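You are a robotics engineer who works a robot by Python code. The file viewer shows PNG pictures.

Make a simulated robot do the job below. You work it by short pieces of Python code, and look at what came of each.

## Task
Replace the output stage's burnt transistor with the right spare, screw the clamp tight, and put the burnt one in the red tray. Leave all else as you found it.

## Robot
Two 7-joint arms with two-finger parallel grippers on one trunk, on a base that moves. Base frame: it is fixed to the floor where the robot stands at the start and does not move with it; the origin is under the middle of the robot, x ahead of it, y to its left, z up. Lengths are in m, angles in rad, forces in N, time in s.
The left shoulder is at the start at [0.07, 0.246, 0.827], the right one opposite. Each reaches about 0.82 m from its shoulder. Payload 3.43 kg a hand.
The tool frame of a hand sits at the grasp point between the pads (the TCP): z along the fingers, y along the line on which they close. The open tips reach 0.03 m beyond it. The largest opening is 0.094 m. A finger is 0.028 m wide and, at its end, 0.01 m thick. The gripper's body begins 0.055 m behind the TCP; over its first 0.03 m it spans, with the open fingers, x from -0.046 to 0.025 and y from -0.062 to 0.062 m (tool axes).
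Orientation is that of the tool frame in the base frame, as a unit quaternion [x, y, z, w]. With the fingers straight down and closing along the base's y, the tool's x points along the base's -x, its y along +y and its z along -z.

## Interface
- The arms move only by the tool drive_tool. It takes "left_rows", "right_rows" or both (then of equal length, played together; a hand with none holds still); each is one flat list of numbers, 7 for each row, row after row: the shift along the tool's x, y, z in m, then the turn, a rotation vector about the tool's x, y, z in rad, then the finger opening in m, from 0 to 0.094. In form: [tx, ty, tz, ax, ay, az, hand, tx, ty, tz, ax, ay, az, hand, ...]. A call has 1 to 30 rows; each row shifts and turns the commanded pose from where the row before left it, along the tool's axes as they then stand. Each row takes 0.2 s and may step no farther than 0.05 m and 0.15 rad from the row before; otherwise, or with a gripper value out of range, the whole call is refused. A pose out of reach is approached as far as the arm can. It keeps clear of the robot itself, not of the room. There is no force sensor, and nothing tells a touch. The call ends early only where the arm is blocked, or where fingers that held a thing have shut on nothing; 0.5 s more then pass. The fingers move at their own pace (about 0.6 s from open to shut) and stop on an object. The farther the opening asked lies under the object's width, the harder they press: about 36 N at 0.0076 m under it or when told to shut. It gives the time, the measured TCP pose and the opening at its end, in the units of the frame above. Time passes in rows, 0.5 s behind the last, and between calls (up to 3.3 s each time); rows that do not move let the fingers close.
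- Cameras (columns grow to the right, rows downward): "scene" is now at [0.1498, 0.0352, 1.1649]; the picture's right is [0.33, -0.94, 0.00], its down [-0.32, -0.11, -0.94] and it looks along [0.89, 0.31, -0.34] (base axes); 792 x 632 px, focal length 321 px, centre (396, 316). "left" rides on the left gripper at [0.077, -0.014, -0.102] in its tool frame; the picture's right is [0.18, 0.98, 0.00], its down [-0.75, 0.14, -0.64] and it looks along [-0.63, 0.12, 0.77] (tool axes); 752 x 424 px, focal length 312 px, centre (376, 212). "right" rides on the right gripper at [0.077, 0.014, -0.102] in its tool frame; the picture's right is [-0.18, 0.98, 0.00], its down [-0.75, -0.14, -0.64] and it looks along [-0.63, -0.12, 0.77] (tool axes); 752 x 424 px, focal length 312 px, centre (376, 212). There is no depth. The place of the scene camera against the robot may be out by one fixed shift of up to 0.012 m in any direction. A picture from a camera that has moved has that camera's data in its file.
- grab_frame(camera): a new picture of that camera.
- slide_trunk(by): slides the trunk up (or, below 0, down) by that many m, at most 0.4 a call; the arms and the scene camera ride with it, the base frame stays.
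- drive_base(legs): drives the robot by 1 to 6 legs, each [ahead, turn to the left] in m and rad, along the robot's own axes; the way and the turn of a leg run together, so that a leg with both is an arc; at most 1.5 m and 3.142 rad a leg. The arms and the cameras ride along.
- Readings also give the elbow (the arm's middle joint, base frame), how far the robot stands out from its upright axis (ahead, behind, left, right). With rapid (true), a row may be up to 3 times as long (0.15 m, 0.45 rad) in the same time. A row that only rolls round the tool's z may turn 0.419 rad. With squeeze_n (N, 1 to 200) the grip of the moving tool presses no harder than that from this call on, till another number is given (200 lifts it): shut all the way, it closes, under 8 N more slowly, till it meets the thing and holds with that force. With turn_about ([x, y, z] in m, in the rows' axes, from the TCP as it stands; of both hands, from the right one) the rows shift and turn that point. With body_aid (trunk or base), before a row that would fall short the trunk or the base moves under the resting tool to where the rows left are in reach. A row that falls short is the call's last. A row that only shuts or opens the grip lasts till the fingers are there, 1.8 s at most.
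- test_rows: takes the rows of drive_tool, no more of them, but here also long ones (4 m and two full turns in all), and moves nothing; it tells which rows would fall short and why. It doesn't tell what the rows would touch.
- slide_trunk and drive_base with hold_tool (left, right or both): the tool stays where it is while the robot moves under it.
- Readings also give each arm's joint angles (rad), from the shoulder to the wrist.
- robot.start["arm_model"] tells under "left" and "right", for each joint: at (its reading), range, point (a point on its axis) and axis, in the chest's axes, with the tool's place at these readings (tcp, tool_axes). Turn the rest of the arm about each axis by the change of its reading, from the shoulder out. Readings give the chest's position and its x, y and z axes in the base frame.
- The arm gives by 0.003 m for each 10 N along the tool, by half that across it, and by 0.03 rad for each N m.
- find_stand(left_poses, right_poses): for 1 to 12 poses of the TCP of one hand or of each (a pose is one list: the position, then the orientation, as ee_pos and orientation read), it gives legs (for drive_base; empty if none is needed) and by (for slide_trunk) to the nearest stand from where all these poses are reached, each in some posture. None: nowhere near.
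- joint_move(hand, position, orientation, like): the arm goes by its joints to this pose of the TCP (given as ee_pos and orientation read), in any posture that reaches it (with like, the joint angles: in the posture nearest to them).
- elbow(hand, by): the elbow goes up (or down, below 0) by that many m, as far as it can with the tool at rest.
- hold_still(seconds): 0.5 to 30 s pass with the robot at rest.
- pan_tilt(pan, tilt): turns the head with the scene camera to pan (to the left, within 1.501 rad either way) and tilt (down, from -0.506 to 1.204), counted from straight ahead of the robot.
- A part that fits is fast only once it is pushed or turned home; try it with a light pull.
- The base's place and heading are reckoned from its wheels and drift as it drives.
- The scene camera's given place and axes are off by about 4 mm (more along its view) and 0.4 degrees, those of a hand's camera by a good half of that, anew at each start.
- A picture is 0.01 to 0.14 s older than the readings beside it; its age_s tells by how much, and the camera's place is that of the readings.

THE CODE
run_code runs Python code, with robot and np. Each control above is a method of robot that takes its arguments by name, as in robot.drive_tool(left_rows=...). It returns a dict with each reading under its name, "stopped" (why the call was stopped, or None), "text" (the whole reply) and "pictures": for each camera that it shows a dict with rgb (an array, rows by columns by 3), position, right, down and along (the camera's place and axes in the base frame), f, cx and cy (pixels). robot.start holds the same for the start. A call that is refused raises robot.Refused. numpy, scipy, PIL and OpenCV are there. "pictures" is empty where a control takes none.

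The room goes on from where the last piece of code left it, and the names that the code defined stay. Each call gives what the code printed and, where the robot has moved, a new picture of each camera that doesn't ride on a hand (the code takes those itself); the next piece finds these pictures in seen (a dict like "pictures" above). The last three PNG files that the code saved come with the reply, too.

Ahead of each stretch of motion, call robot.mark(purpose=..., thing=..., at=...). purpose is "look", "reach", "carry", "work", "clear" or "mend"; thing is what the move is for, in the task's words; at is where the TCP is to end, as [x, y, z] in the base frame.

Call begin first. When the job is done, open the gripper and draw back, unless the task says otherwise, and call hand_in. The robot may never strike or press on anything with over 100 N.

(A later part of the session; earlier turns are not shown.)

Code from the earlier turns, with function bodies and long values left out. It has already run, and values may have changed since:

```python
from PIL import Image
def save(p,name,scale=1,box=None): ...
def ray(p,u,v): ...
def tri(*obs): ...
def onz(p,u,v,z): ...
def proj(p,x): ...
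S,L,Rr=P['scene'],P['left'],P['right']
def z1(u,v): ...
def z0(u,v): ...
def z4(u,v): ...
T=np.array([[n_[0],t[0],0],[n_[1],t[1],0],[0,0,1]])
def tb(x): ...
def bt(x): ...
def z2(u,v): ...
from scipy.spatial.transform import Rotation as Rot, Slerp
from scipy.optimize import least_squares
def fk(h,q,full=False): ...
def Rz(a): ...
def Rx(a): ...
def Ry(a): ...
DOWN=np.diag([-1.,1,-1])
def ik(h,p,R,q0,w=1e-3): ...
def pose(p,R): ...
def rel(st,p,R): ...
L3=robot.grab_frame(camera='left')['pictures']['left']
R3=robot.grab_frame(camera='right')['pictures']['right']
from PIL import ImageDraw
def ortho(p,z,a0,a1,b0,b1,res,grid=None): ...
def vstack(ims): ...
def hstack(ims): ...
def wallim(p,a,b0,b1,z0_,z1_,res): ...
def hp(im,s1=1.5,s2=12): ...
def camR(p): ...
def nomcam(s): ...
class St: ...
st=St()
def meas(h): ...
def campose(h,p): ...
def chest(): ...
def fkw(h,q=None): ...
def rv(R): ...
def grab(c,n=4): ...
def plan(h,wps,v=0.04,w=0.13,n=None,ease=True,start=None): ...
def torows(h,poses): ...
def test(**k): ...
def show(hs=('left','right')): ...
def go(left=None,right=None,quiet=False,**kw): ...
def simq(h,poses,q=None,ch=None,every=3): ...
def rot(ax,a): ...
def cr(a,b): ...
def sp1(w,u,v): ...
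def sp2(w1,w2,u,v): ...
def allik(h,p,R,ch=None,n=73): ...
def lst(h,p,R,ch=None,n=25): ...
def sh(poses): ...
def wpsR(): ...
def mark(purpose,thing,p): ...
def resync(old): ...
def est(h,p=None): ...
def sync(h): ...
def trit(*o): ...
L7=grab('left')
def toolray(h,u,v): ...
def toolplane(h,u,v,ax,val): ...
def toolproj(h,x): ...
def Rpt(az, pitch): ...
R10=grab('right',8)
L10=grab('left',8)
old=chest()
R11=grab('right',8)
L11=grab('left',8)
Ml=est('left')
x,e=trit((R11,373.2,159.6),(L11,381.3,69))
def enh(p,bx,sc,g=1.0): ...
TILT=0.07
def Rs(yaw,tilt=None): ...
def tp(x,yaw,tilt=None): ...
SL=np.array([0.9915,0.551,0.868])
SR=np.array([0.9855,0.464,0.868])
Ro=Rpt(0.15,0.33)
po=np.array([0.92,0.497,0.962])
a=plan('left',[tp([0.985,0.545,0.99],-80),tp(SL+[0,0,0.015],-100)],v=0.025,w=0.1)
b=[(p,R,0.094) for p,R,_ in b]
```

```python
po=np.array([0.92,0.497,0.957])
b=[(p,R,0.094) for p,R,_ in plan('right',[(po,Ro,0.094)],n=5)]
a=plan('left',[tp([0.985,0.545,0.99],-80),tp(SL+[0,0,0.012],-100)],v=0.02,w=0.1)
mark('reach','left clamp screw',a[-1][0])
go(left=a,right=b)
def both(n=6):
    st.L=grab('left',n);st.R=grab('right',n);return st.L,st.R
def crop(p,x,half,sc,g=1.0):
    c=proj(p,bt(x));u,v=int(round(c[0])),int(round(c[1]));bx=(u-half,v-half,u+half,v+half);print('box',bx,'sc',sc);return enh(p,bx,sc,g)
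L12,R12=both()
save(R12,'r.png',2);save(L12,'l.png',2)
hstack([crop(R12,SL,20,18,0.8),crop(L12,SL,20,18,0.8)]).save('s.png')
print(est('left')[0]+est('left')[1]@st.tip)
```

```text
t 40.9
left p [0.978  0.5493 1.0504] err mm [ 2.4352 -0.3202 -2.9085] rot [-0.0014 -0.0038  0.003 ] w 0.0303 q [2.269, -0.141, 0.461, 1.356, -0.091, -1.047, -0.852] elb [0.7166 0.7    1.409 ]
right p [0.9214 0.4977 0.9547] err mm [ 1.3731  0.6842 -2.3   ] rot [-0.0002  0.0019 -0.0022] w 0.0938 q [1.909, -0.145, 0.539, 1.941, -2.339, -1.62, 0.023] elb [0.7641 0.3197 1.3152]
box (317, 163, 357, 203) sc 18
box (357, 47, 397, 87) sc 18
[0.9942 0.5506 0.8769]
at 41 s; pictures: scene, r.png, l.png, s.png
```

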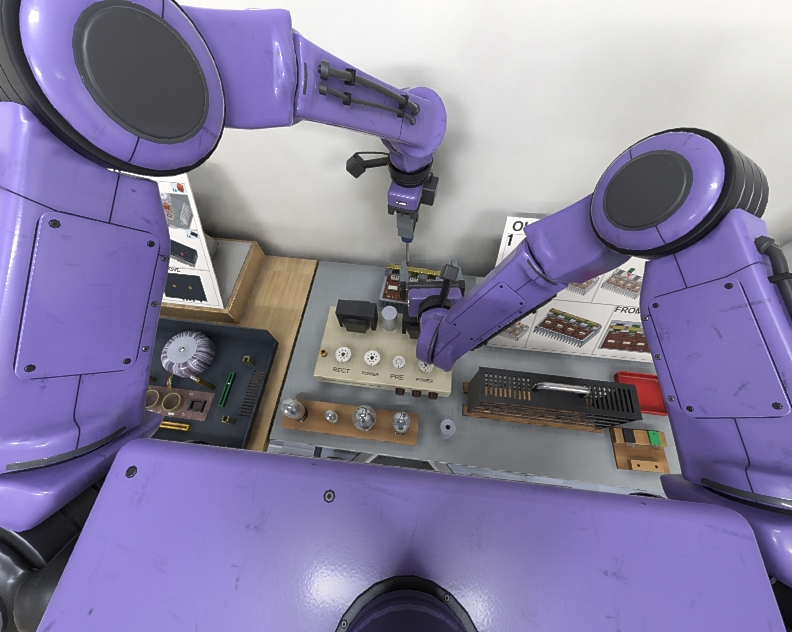

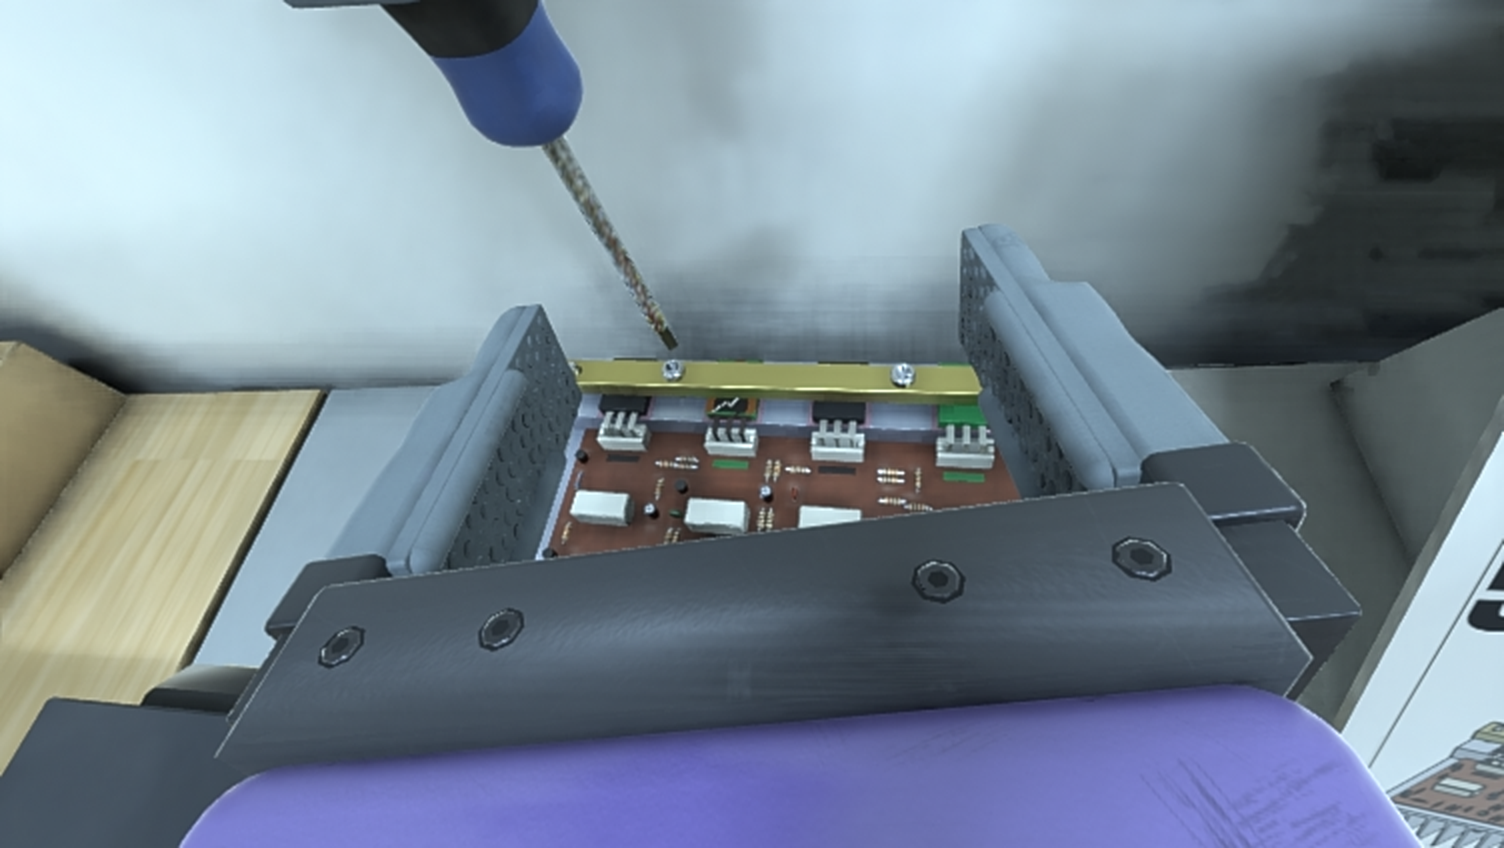

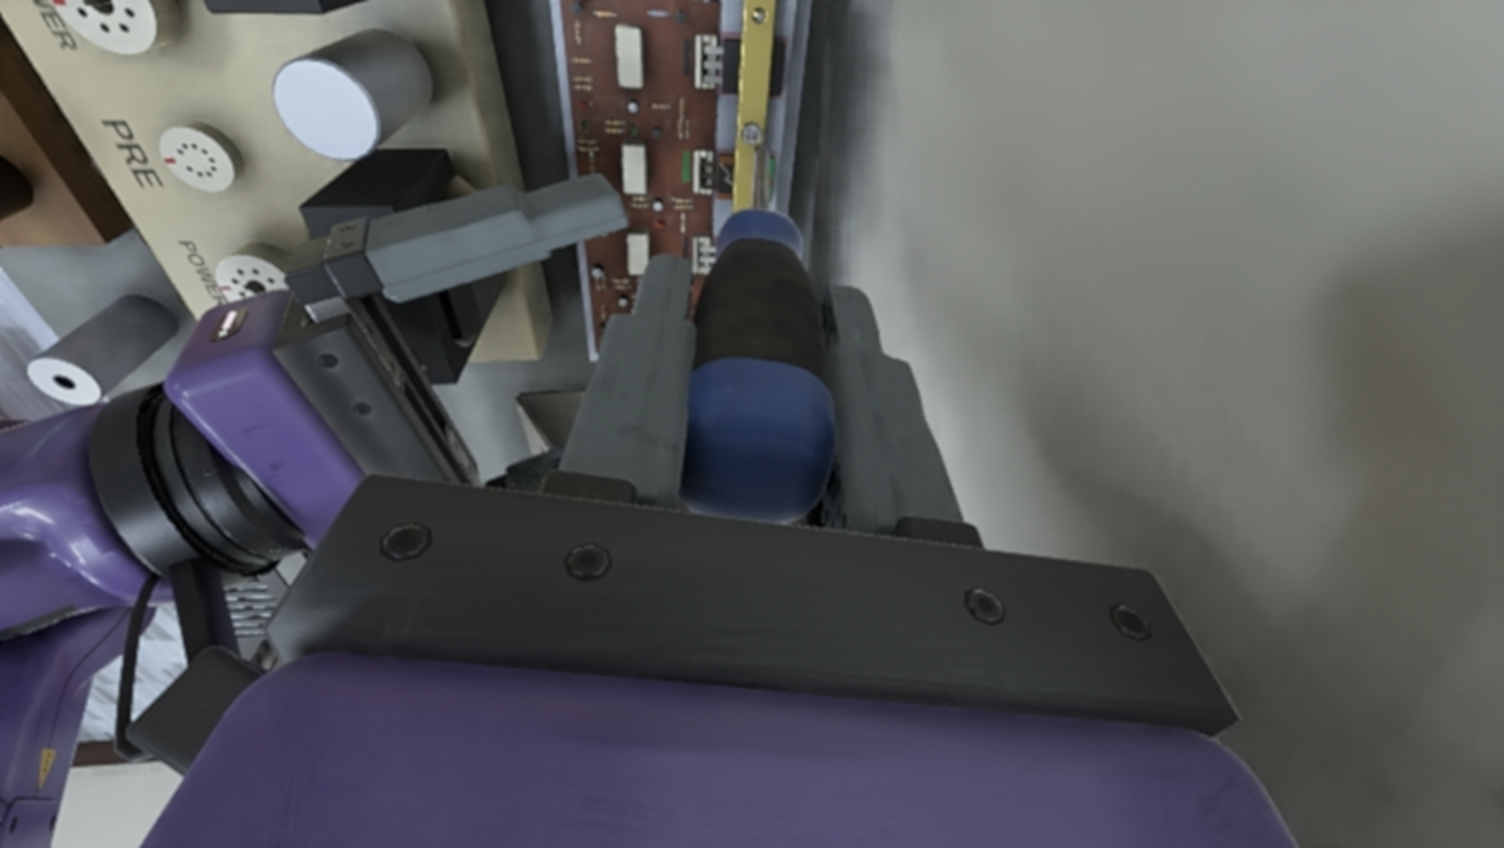

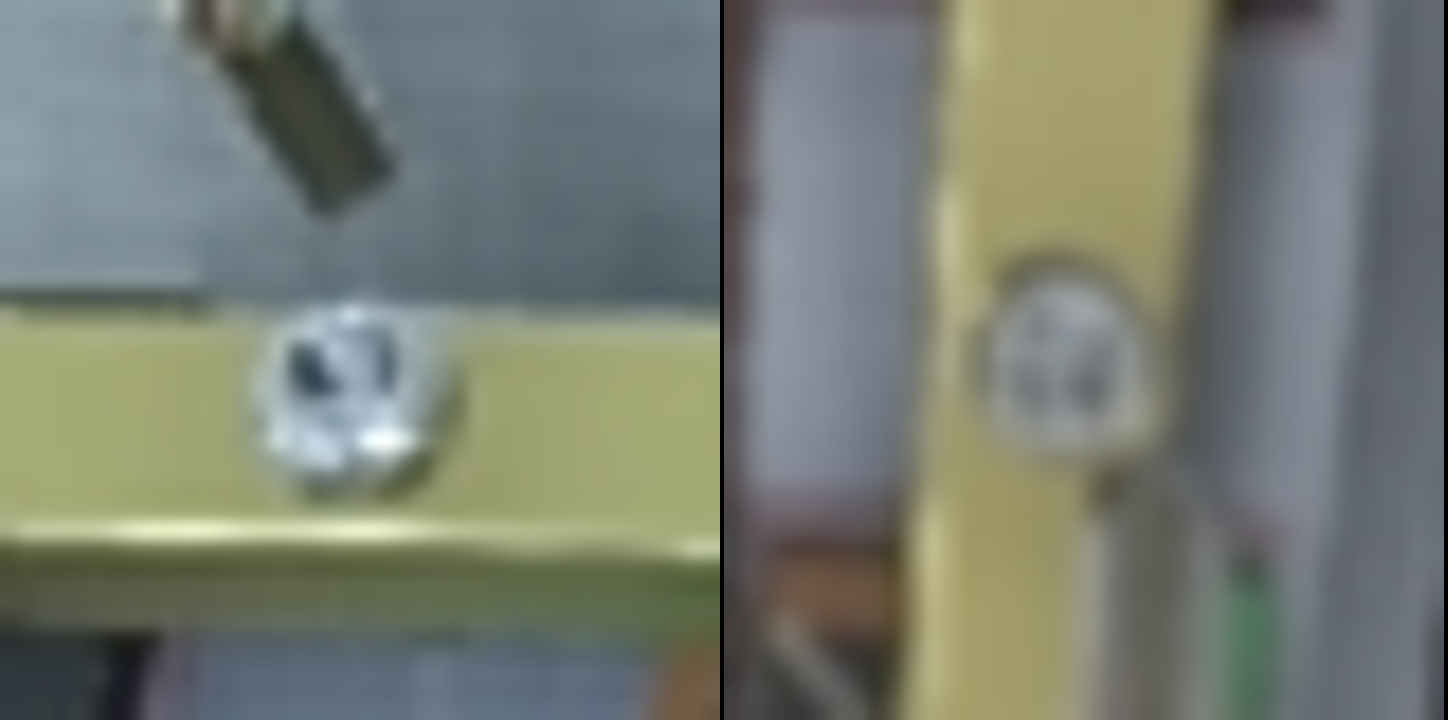

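```python
xs,e1=trit((R12,336.2,183.8),(L12,376.0,67.7));xt,e2=trit((R12,337.3,173.8),(L12,381.1,71.6))
print(xs,e1,xt,e2,xs-xt)
Ml=campose('left',L12);print(Ml[1].T@(xt-Ml[0]))
x,e=trit((R11,373.7,159.7),(L11,381.1,71.6));M=campose('left',L11);print(e,M[1].T@(x-M[0]))
print(toolplane('left',381.1,71.6,2,0.174),toolplane('left',380,104,0,0.0))
print(trit((R12,336.2,183.8),(R11,388+364/18,237+362/18),(L11,417.8,52.3),(L12,376.0,67.7)))
print(chest())
vstack([ortho(p,0.865,0.97,1.01,0.40,0.62,0.00015,0.01) for p in (R12,L12)]).save('s2.png')
hstack([crop(R12,SR,14,24,1.2),crop(R12,SL,14,24,1.2)]).save('s.png')
```

```text
[0.9902 0.5511 0.8695] [0.34 0.34] [0.9944 0.5493 0.876 ] [0.25 0.25] [-0.0042  0.0017 -0.0066]
[0.0008 0.0044 0.1747]
[0.03 0.03] [0.0009 0.0042 0.1746]
[0.0011 0.0041 0.174 ] [0.     0.0027 0.1043]
(array([0.9906, 0.5509, 0.8692]), array([0.62, 0.43, 0.34, 0.23]))
(array([0.4139, 0.5034, 1.2465]), array([[ 0.9999, -0.0166,  0.0003],
       [ 0.0166,  0.9999,  0.0001],
       [-0.0003,  0.    ,  1.    ]]))
box (436, 172, 464, 200) sc 24
box (323, 169, 351, 197) sc 24
at 41 s; pictures: s2.png, s.png
```

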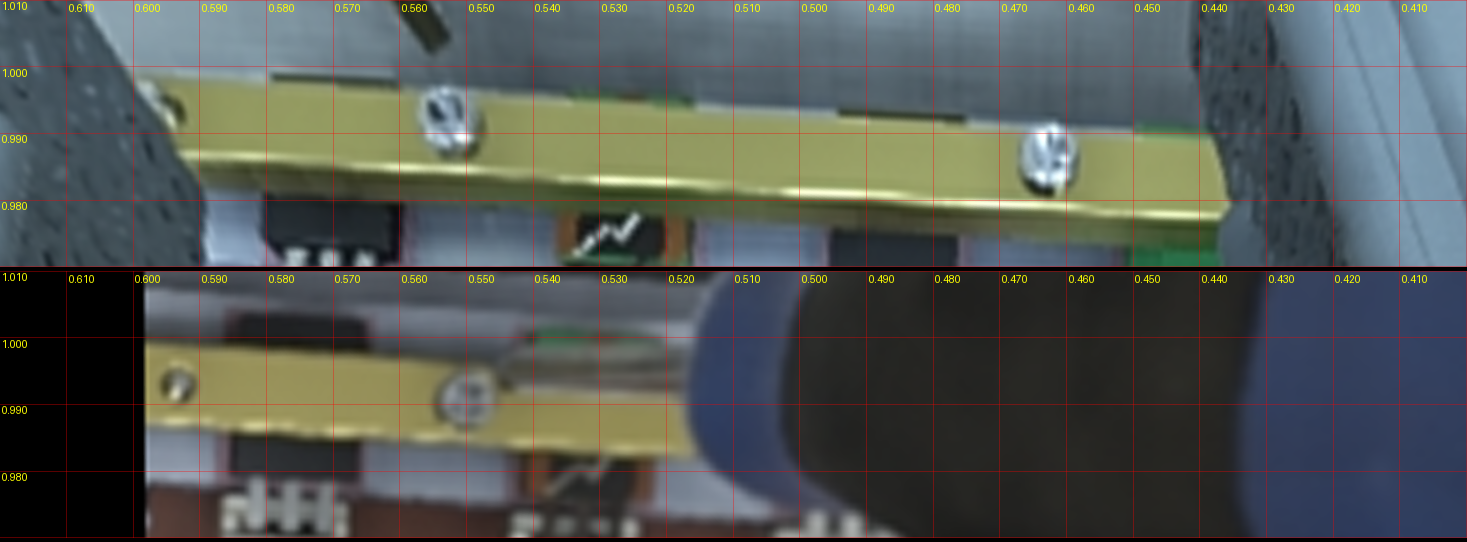

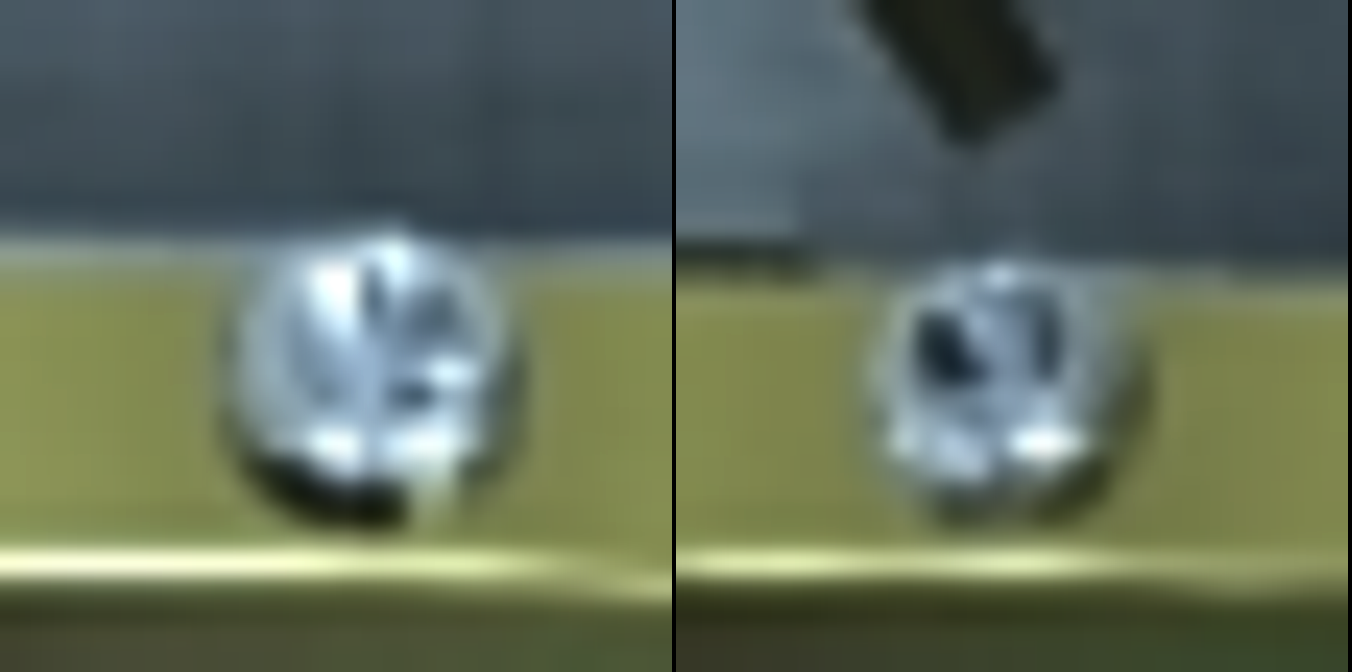

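```python
def tiles(items,half=12,sc=15,g=0.8,cols=4):
    ims=[]
    for p,u,v in items:
        u0,v0=int(round(u)),int(round(v));im=enh(p,(u0-half,v0-half,u0+half,v0+half),sc,g);d=ImageDraw.Draw(im)
        x,y=(u-u0+half)*sc,(v-v0+half)*sc;d.ellipse([x-2,y-2,x+2,y+2],fill=(255,0,0));d.text((3,3),'%.1f,%.1f'%(u,v),fill=(255,255,0));ims.append(im)
    return vstack([hstack(ims[i:i+cols]) for i in range(0,len(ims),cols)])
fl=[(203,270.5),(294,281),(492,303),(565.5,311),(183,238),(578,285),(132.5,315),(619,359),(276,118),(479,153.5),(276,171),(459,197)]
fr=[(170.5,323.5),(250.5,314.5),(469,290.5),(570.5,279),(161,294),(590,242),(108.5,378),(655,329),(270.5,152.5),(480.5,117),(291,197),(480,170)]
tiles([(L3 if i in(4,6,7,8,10) else L,*x) for i,x in enumerate(fl)]).save('l.png');tiles([(R3,*x) for x in fr]).save('r.png')
for h in ('left','right'): print([toolproj(h,[x,y,0.03]).round(1) for x in (0.012,-0.012) for y in (-0.047,0.047)])
```

```text
[array([276.8, 120.6]), array([477.1, 155.2]), array([277.6, 166.3]), array([459.4, 194.7])]
[array([274.9, 155.2]), array([475.2, 120.6]), array([292.6, 194.7]), array([474.4, 166.3])]
at 41 s; pictures: l.png, r.png
```

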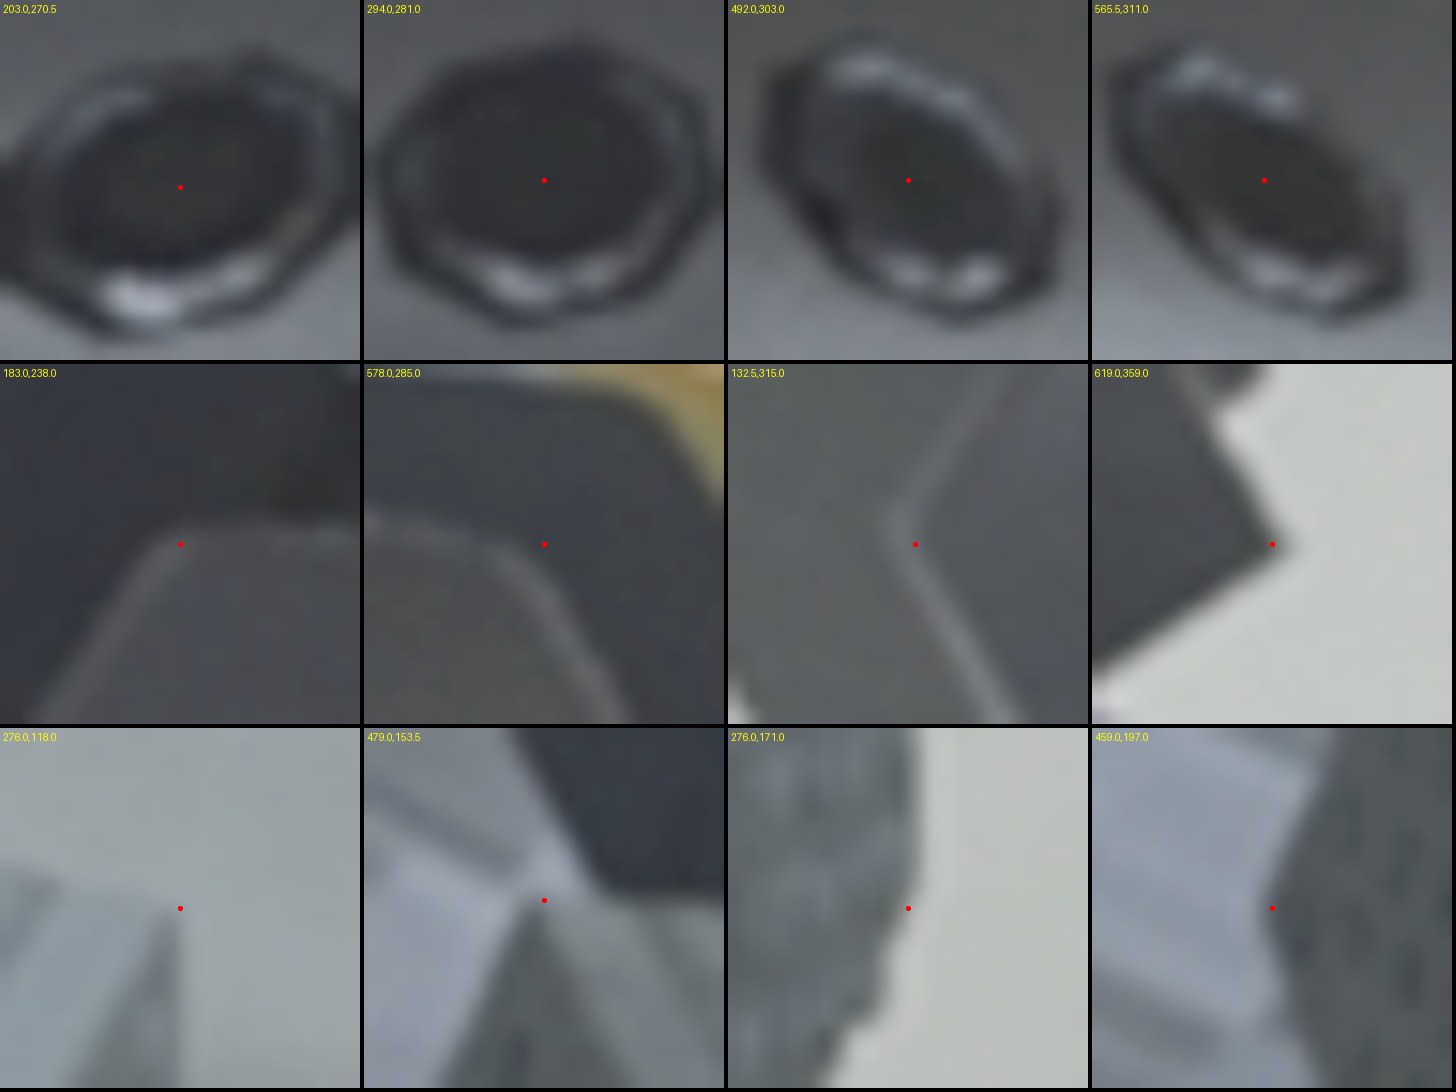

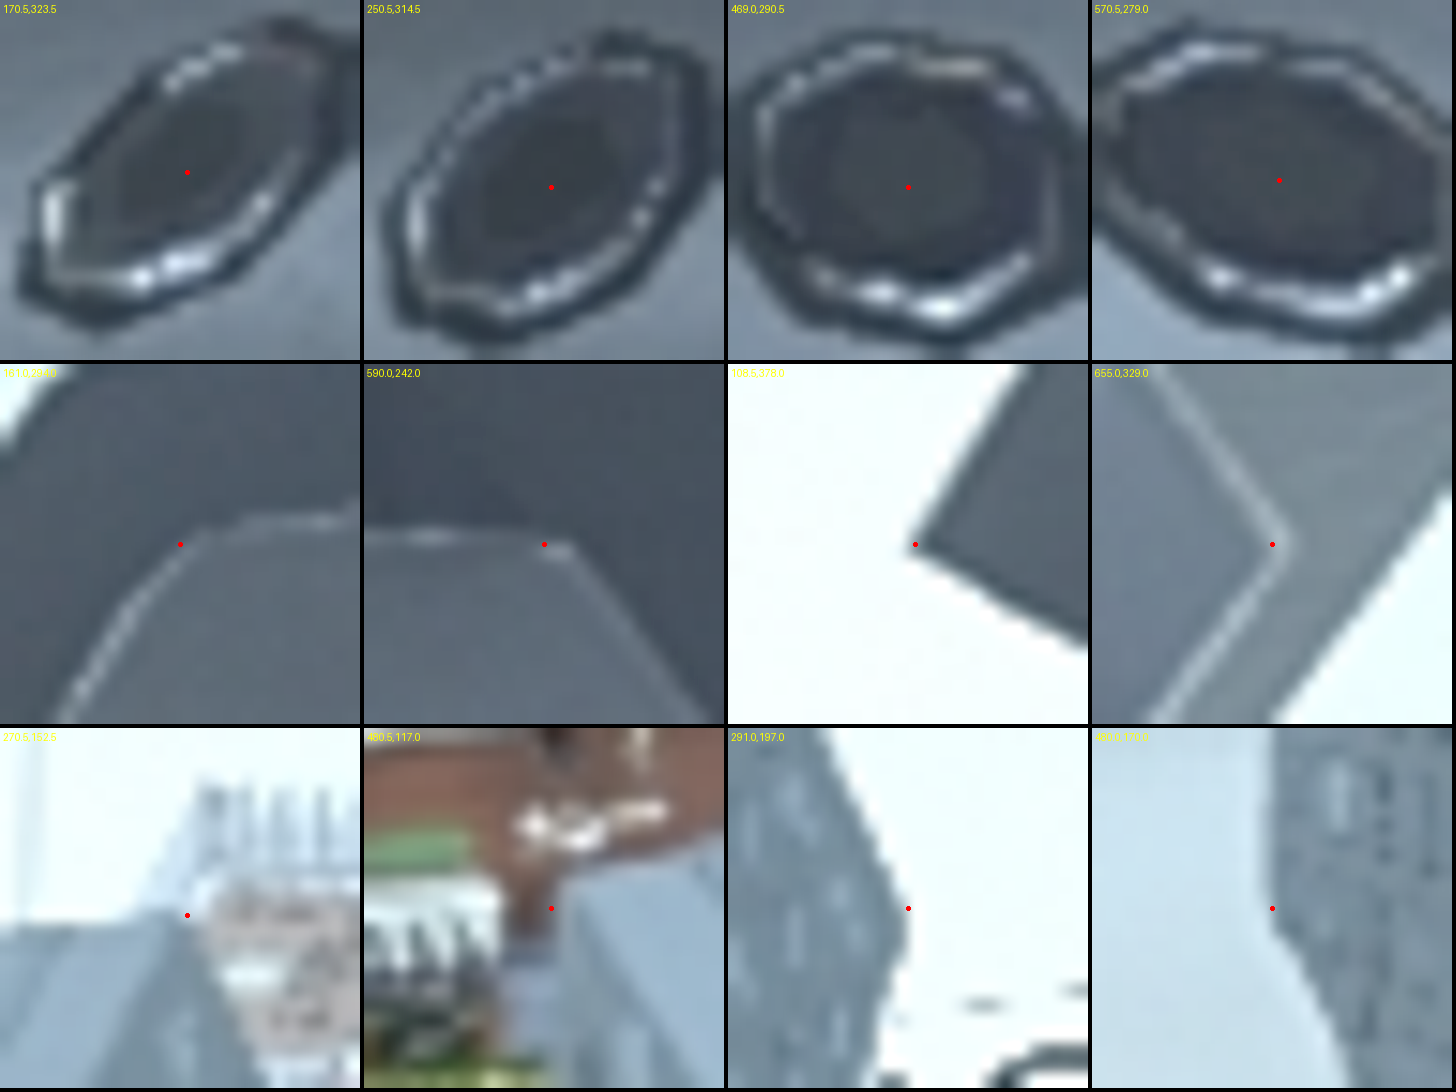

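```python
fl=[(203,270.3),(294,281),(492.1,302.8),(565.3,311),(181.8,237.2),(576,284.9),(131,313.9),(620.2,359.3),(275.7,117.6),(478.5,153.3),(276.6,169.5),(458.2,197.3)]
fr=[(170.5,323.5),(250.4,314.4),(469,290.1),(570.7,279),(161.8,293.4),(591.3,241.6),(107.9,378.3),(656.4,328.9),(269.8,152.0),(481.1,115.0),(291.5,198.5),(479.8,170.8)]
def unpack(x):
    C={}
    for i,(h,s) in enumerate((('left',1),('right',-1))):
        o,M=nomcam(s);C[h]=(o+M@x[6*i:6*i+3],M@Rot.from_rotvec(x[6*i+3:6*i+6]).as_matrix())
    return C
def res(x):
    C=unpack(x);xr,y1,y2,zs,yc,z1_,z2_,xf,yf,zf=x[12:]
    Pm=[(xr+.0003,-y1,zs),(xr+.0003,-y2,zs),(xr+.0003,y2,zs),(xr+.0003,y1,zs),(xr,-yc,z1_),(xr,yc,z1_),(xr,-yc,z2_),(xr,yc,z2_),(xf,-yf,zf),(xf,yf,zf),(-xf,-yf,zf),(-xf,yf,zf)]
    sg=np.array([.25]*4+[.6]*4+[.7]*4);out=[]
    for h,f in (('left',fl),('right',fr)):
        c=(np.array(Pm)-C[h][0])@C[h][1];uv=np.array([376,212])+312.2*c[:,:2]/c[:,2:]
        out+=list(((uv-f)/sg[:,None]).ravel())
    out+=list(x[:12]/np.tile([.002,.002,.003,.003,.003,.003],2))+[(yf-.0471)/.0003,(zf-.03)/.0005,(z1_+.055)/.003]
    return np.array(out)
s=least_squares(res,np.r_[np.zeros(12),.022,.04,.025,-.065,.05,-.055,-.075,.013,.047,.03])
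print(s.x[:6],s.x[6:12],s.x[12:]);print(s.fun.round(1));print(np.sqrt(np.diag(np.linalg.inv(s.jac.T@s.jac))))
CC=unpack(s.x);print(CC['left'][0],CC['right'][0])
def fix(h,p):
    q=dict(p);t,R=campose(h,p);q['position']=bt(t+R@CC[h][0]);M=T@R@CC[h][1];q['right'],q['down'],q['along']=M.T;return q
for Rr_,Ll_,uv in ((R12,L12,(337.3,173.8)),(R11,L11,(373.7,159.7)),(R10,L10,(373.2,159.7))):
    x,e=trit((fix('right',Rr_),*uv),(fix('left',Ll_),381.1,71.6));M=campose('left',Ll_);print(x,e,M[1].T@(x-M[0]))
print(trit((fix('right',R12),336.2,183.8),(fix('left',L12),376.0,67.7)))
print(trit((fix('right',R11),408.2,257.1),(fix('left',L11),417.8,52.3)))
```

```text
[-0.0002 -0.0005 -0.0006 -0.0022  0.0023  0.0014] [-0.0002 -0.0006  0.0055  0.0021 -0.0019  0.001 ] [ 0.0235  0.0393  0.0215 -0.0625  0.0468 -0.0541 -0.0726  0.0137  0.0473
  0.0298]
[-0.9  1.   0.1 -1.   0.2  0.2 -0.6  0.   1.4 -0.9  0.3  0.5  0.3 -0.3
  0.6  0.   0.2  0.2 -0.3 -0.8  0.3  0.6 -0.2  0.5  0.9 -1.   0.3  0.1
  0.2  0.7  0.5  0.  -2.4  1.2 -0.9 -1.1 -0.7 -0.2 -0.7  0.3  0.3  0.3
  0.2  0.  -0.1  0.7 -0.  -1.6 -0.1 -0.2 -0.2 -0.7  0.8  0.5 -0.1 -0.3
  1.8  0.7 -0.6  0.3  0.6 -0.3  0.3]
[0.0003 0.0004 0.001  0.0022 0.0016 0.0008 0.0002 0.0004 0.0009 0.0022
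 0.0015 0.0008 0.0006 0.0005 0.0003 0.0008 0.0006 0.0008 0.0008 0.0002
 0.0003 0.0005]
[ 0.0777 -0.0148 -0.1022] [ 0.074   0.0137 -0.0974]
[0.995  0.5494 0.8761] [0.25 0.25] [0.0009 0.005  0.1747]
[0.9442 0.5347 1.0101] [0.15 0.15] [0.0012 0.0047 0.1747]
[0.8336 0.5328 1.0087] [0.52 0.52] [0.0018 0.0046 0.1739]
(array([0.9908, 0.5511, 0.8697]), array([0.28, 0.28]))
(array([0.9912, 0.5518, 0.8716]), array([0.11, 0.11]))
at 41 s; pictures: none, as the robot has not moved
```

```python
_grab0=grab
def grab(c,n=4):
    p=_grab0(c,n)
    if c!='scene':
        tl=campose(c,p);p=fix(c,p);p['tool']=tl
    return p
st.tip=np.array([0.001,0.0047,0.1747])
M=campose('left',L12);st.cmd['left']=(np.array([0.995,0.5494,0.8761])-M[1]@st.tip,M[1])
sync('right')
R12f=fix('right',R12);L12f=fix('left',L12)
SL=np.array([0.9908,0.5511,0.8695])
SR=tb(onz(R12f,436+372/24,172+362/24,0.8695));print(SR,tb(onz(R12f,336.2,183.8,0.8695)))
def look(X,name='s.png',half=20,sc=18):
    l,r=both();t=l['tool'];print('tip by cam',t[0]+t[1]@st.tip,'by ee',l['ee'][0]+l['ee'][1]@st.tip,'cmd',st.cmd['left'][0]+st.cmd['left'][1]@st.tip)
    im=hstack([crop(r,X,half,sc,0.8),enh(l,(381-half,72-half,381+half,72+half),sc,0.8)])
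    if name: im.save(name)
    return im
a=[tp(SL+[0,0,0.004],-96),tp(SL+[0,0,0.0015],-94),tp(SL+[0,0,-0.0005],-94),tp(SL+[0,0,-0.0025],-94),tp(SL+[0,0,-0.0045],-94)]
mark('reach','left clamp screw',a[-1][0])
go(left=a)
look(SL);
```

```text
[0.9844 0.4649 0.8695] [0.9907 0.5514 0.8695]
t 42.1
left p [0.9742 0.5509 1.0417] err mm [0.3318 0.4535 2.7606] rot [ 0.005  -0.0006  0.0029] w 0.0303 q [2.267, -0.168, 0.436, 1.365, -0.066, -1.025, -0.766] elb [0.7146 0.6928 1.4065]
tip by cam [0.9911 0.5528 0.8682] by ee [0.9912 0.5525 0.8678] cmd [0.9908 0.5511 0.865 ]
box (317, 164, 357, 204) sc 18
at 42 s; pictures: scene, s.png
```

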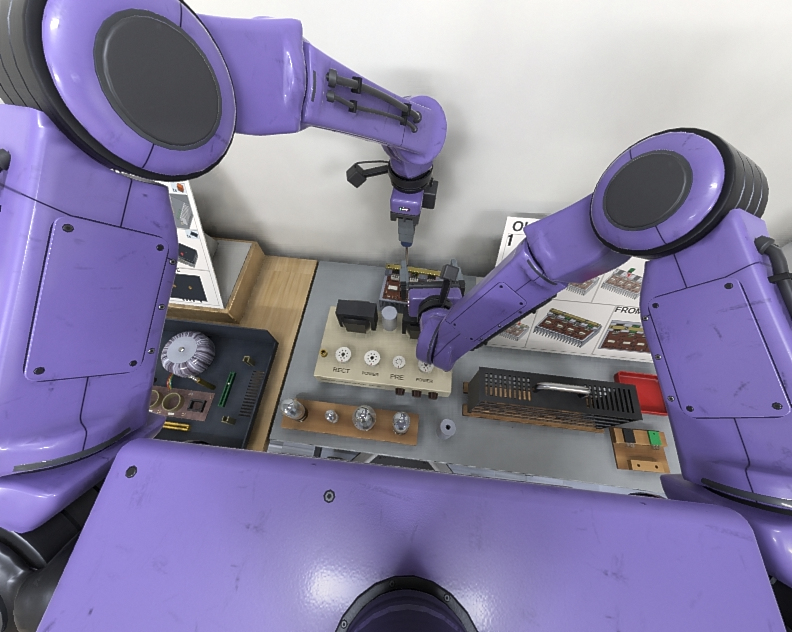

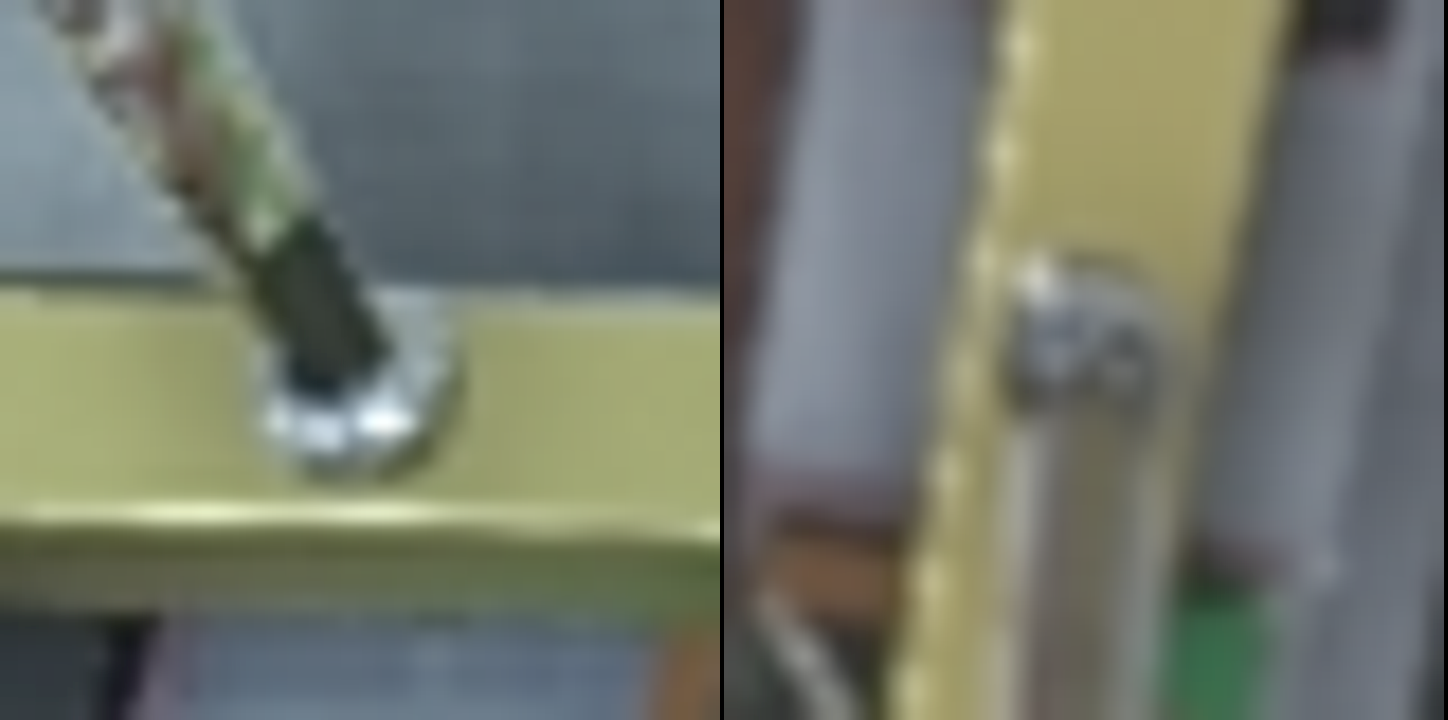

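```python
def torows_tip(poses):
    p,R=st.cmd['left'];x=p+R@st.tip;rows=[]
    for q,Q,wd in poses:
        y=q+Q@st.tip;r=np.r_[R.T@(y-x),rv(R.T@Q)];r[np.abs(r)<1e-9]=0;rows+=list(r)+[wd];x,R=y,Q
    return [float(v) for v in rows]
def gotip(poses,quiet=False):
    for i in range(0,len(poses),30):
        v=poses[i:i+30]
        r=robot.drive_tool(left_rows=torows_tip(v),turn_about=[float(x) for x in st.tip]);st.r=r;st.cmd['left']=v[-1][:2]
        if r['stopped']:
            print('STOPPED',r['text']);show(['left']);st.cmd['left']=est('left');raise RuntimeError('stopped')
    if not quiet: print('t',r['time']);show(['left'])
def roll(x,y0,y1,step=20):
    n=int(np.ceil(abs(y1-y0)/step));return [tp(x,y) for y in np.linspace(y0,y1,n+1)[1:]]
im0=look(SL,None)
X=SL+[0,0,-0.0045]
mark('work','left clamp screw',tp(X,86)[0])
gotip(roll(X,-94,-49,12))
vstack([im0,look(SL,None)]).save('s.png')
```

```text
tip by cam [0.9911 0.5528 0.8682] by ee [0.9912 0.5525 0.8678] cmd [0.9908 0.5511 0.865 ]
box (317, 164, 357, 204) sc 18
t 43.4
left p [0.9765 0.547  1.042 ] err mm [ 0.7921 -0.2733  2.9301] rot [ 0.0041 -0.002   0.0021] w 0.0303 q [2.286, -0.236, 0.368, 1.349, 0.056, -1.012, -0.052] elb [0.7088 0.6751 1.4105]
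tip by cam [0.9909 0.5522 0.8679] by ee [0.9919 0.5516 0.868 ] cmd [0.9908 0.5511 0.865 ]
box (317, 164, 357, 204) sc 18
at 43 s; pictures: scene, s.png
```

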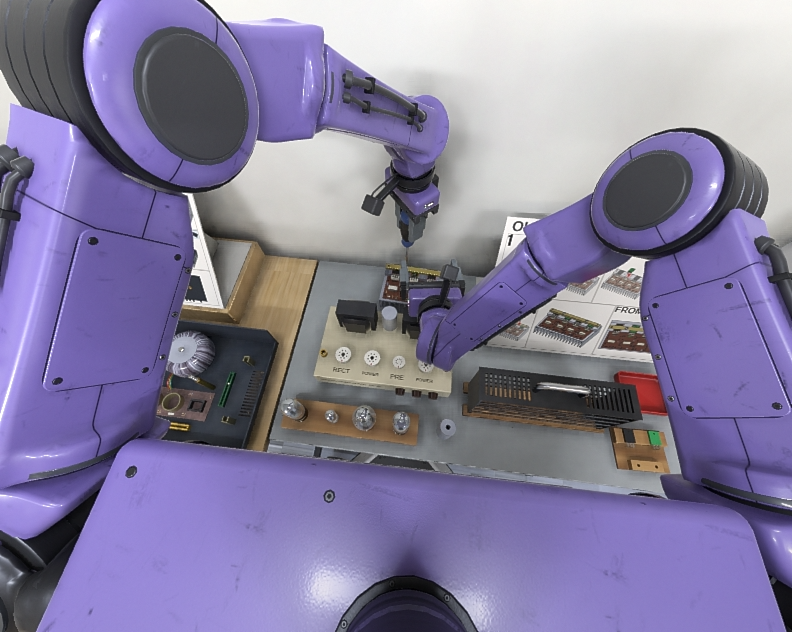

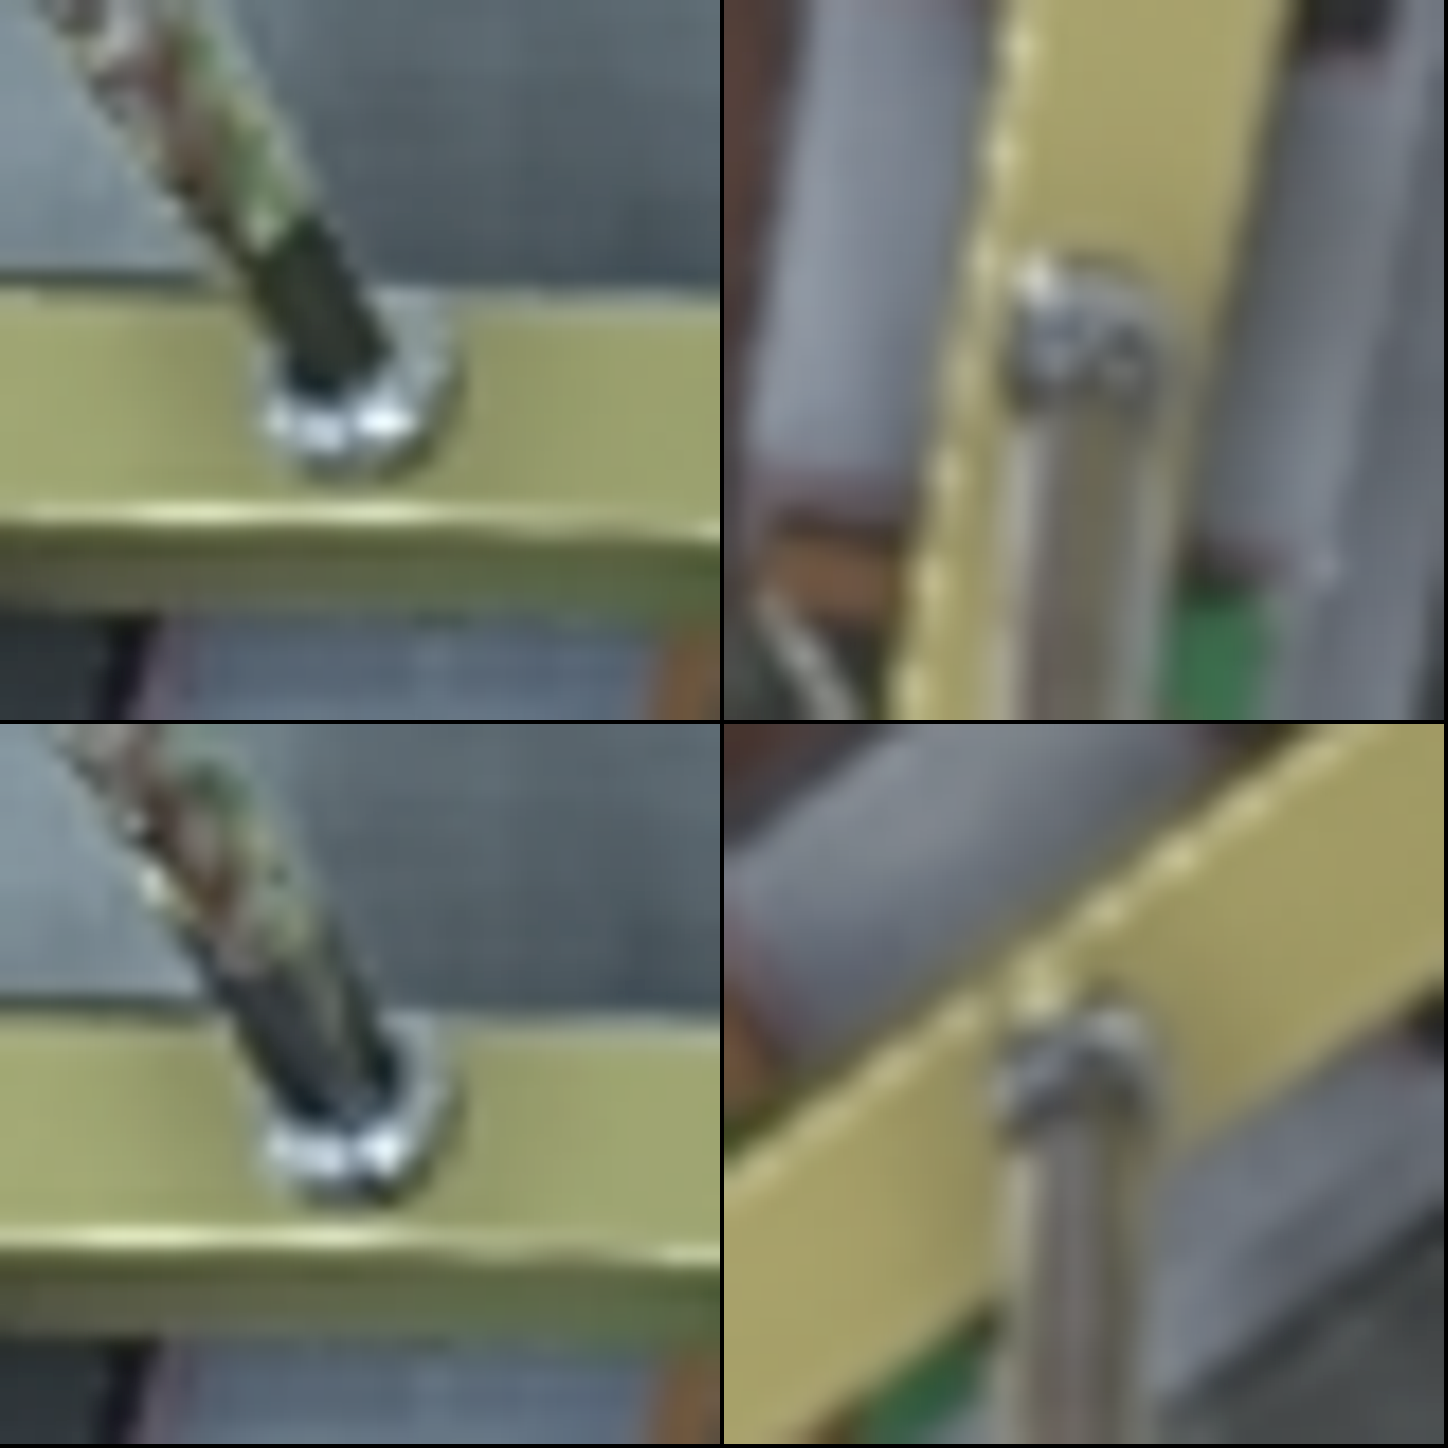

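```python
a=roll(X,-49,66,20)
print(robot.test_rows(left_rows=torows('left',a))['text'])
gotip(a)
im1=look(SL,None);save(st.L,'l.png',2)
U=SL+[0,0,0.006]
gotip([tp(SL+[0,0,0.001],66),tp(U,66)]+roll(U,66,-114,23))
vstack([im1,look(SL,None)]).save('s.png')
hstack([enh(p,(323,169,351,197),24,1.2) for p in (R12,st.R)]).save('s2.png')
```

```text
every row is in reach
t 45.2
left p [0.9817 0.549  1.0412] err mm [-1.5345 -1.1142  1.5991] rot [ 0.0055  0.0002 -0.0006] w 0.0302 q [2.274, -0.246, 0.346, 1.319, 0.091, -1.025, 1.929] elb [0.7115 0.6745 1.4061]
tip by cam [0.9891 0.5496 0.8658] by ee [0.9892 0.5509 0.8666] cmd [0.9908 0.5511 0.865 ]
box (316, 164, 356, 204) sc 18
t 48.1
left p [0.9724 0.5506 1.0513] err mm [-1.5071 -1.5423  1.8566] rot [ 0.0058  0.003  -0.0024] w 0.0302 q [2.0, 0.192, 0.955, 1.379, -0.695, -1.36, -0.658] elb [0.7481 0.7881 1.3518]
tip by cam [0.9889 0.5518 0.8776] by ee [0.9888 0.5505 0.8773] cmd [0.9908 0.5511 0.8755]
box (317, 164, 357, 204) sc 18
at 48 s; pictures: scene, l.png, s.png, s2.png
```

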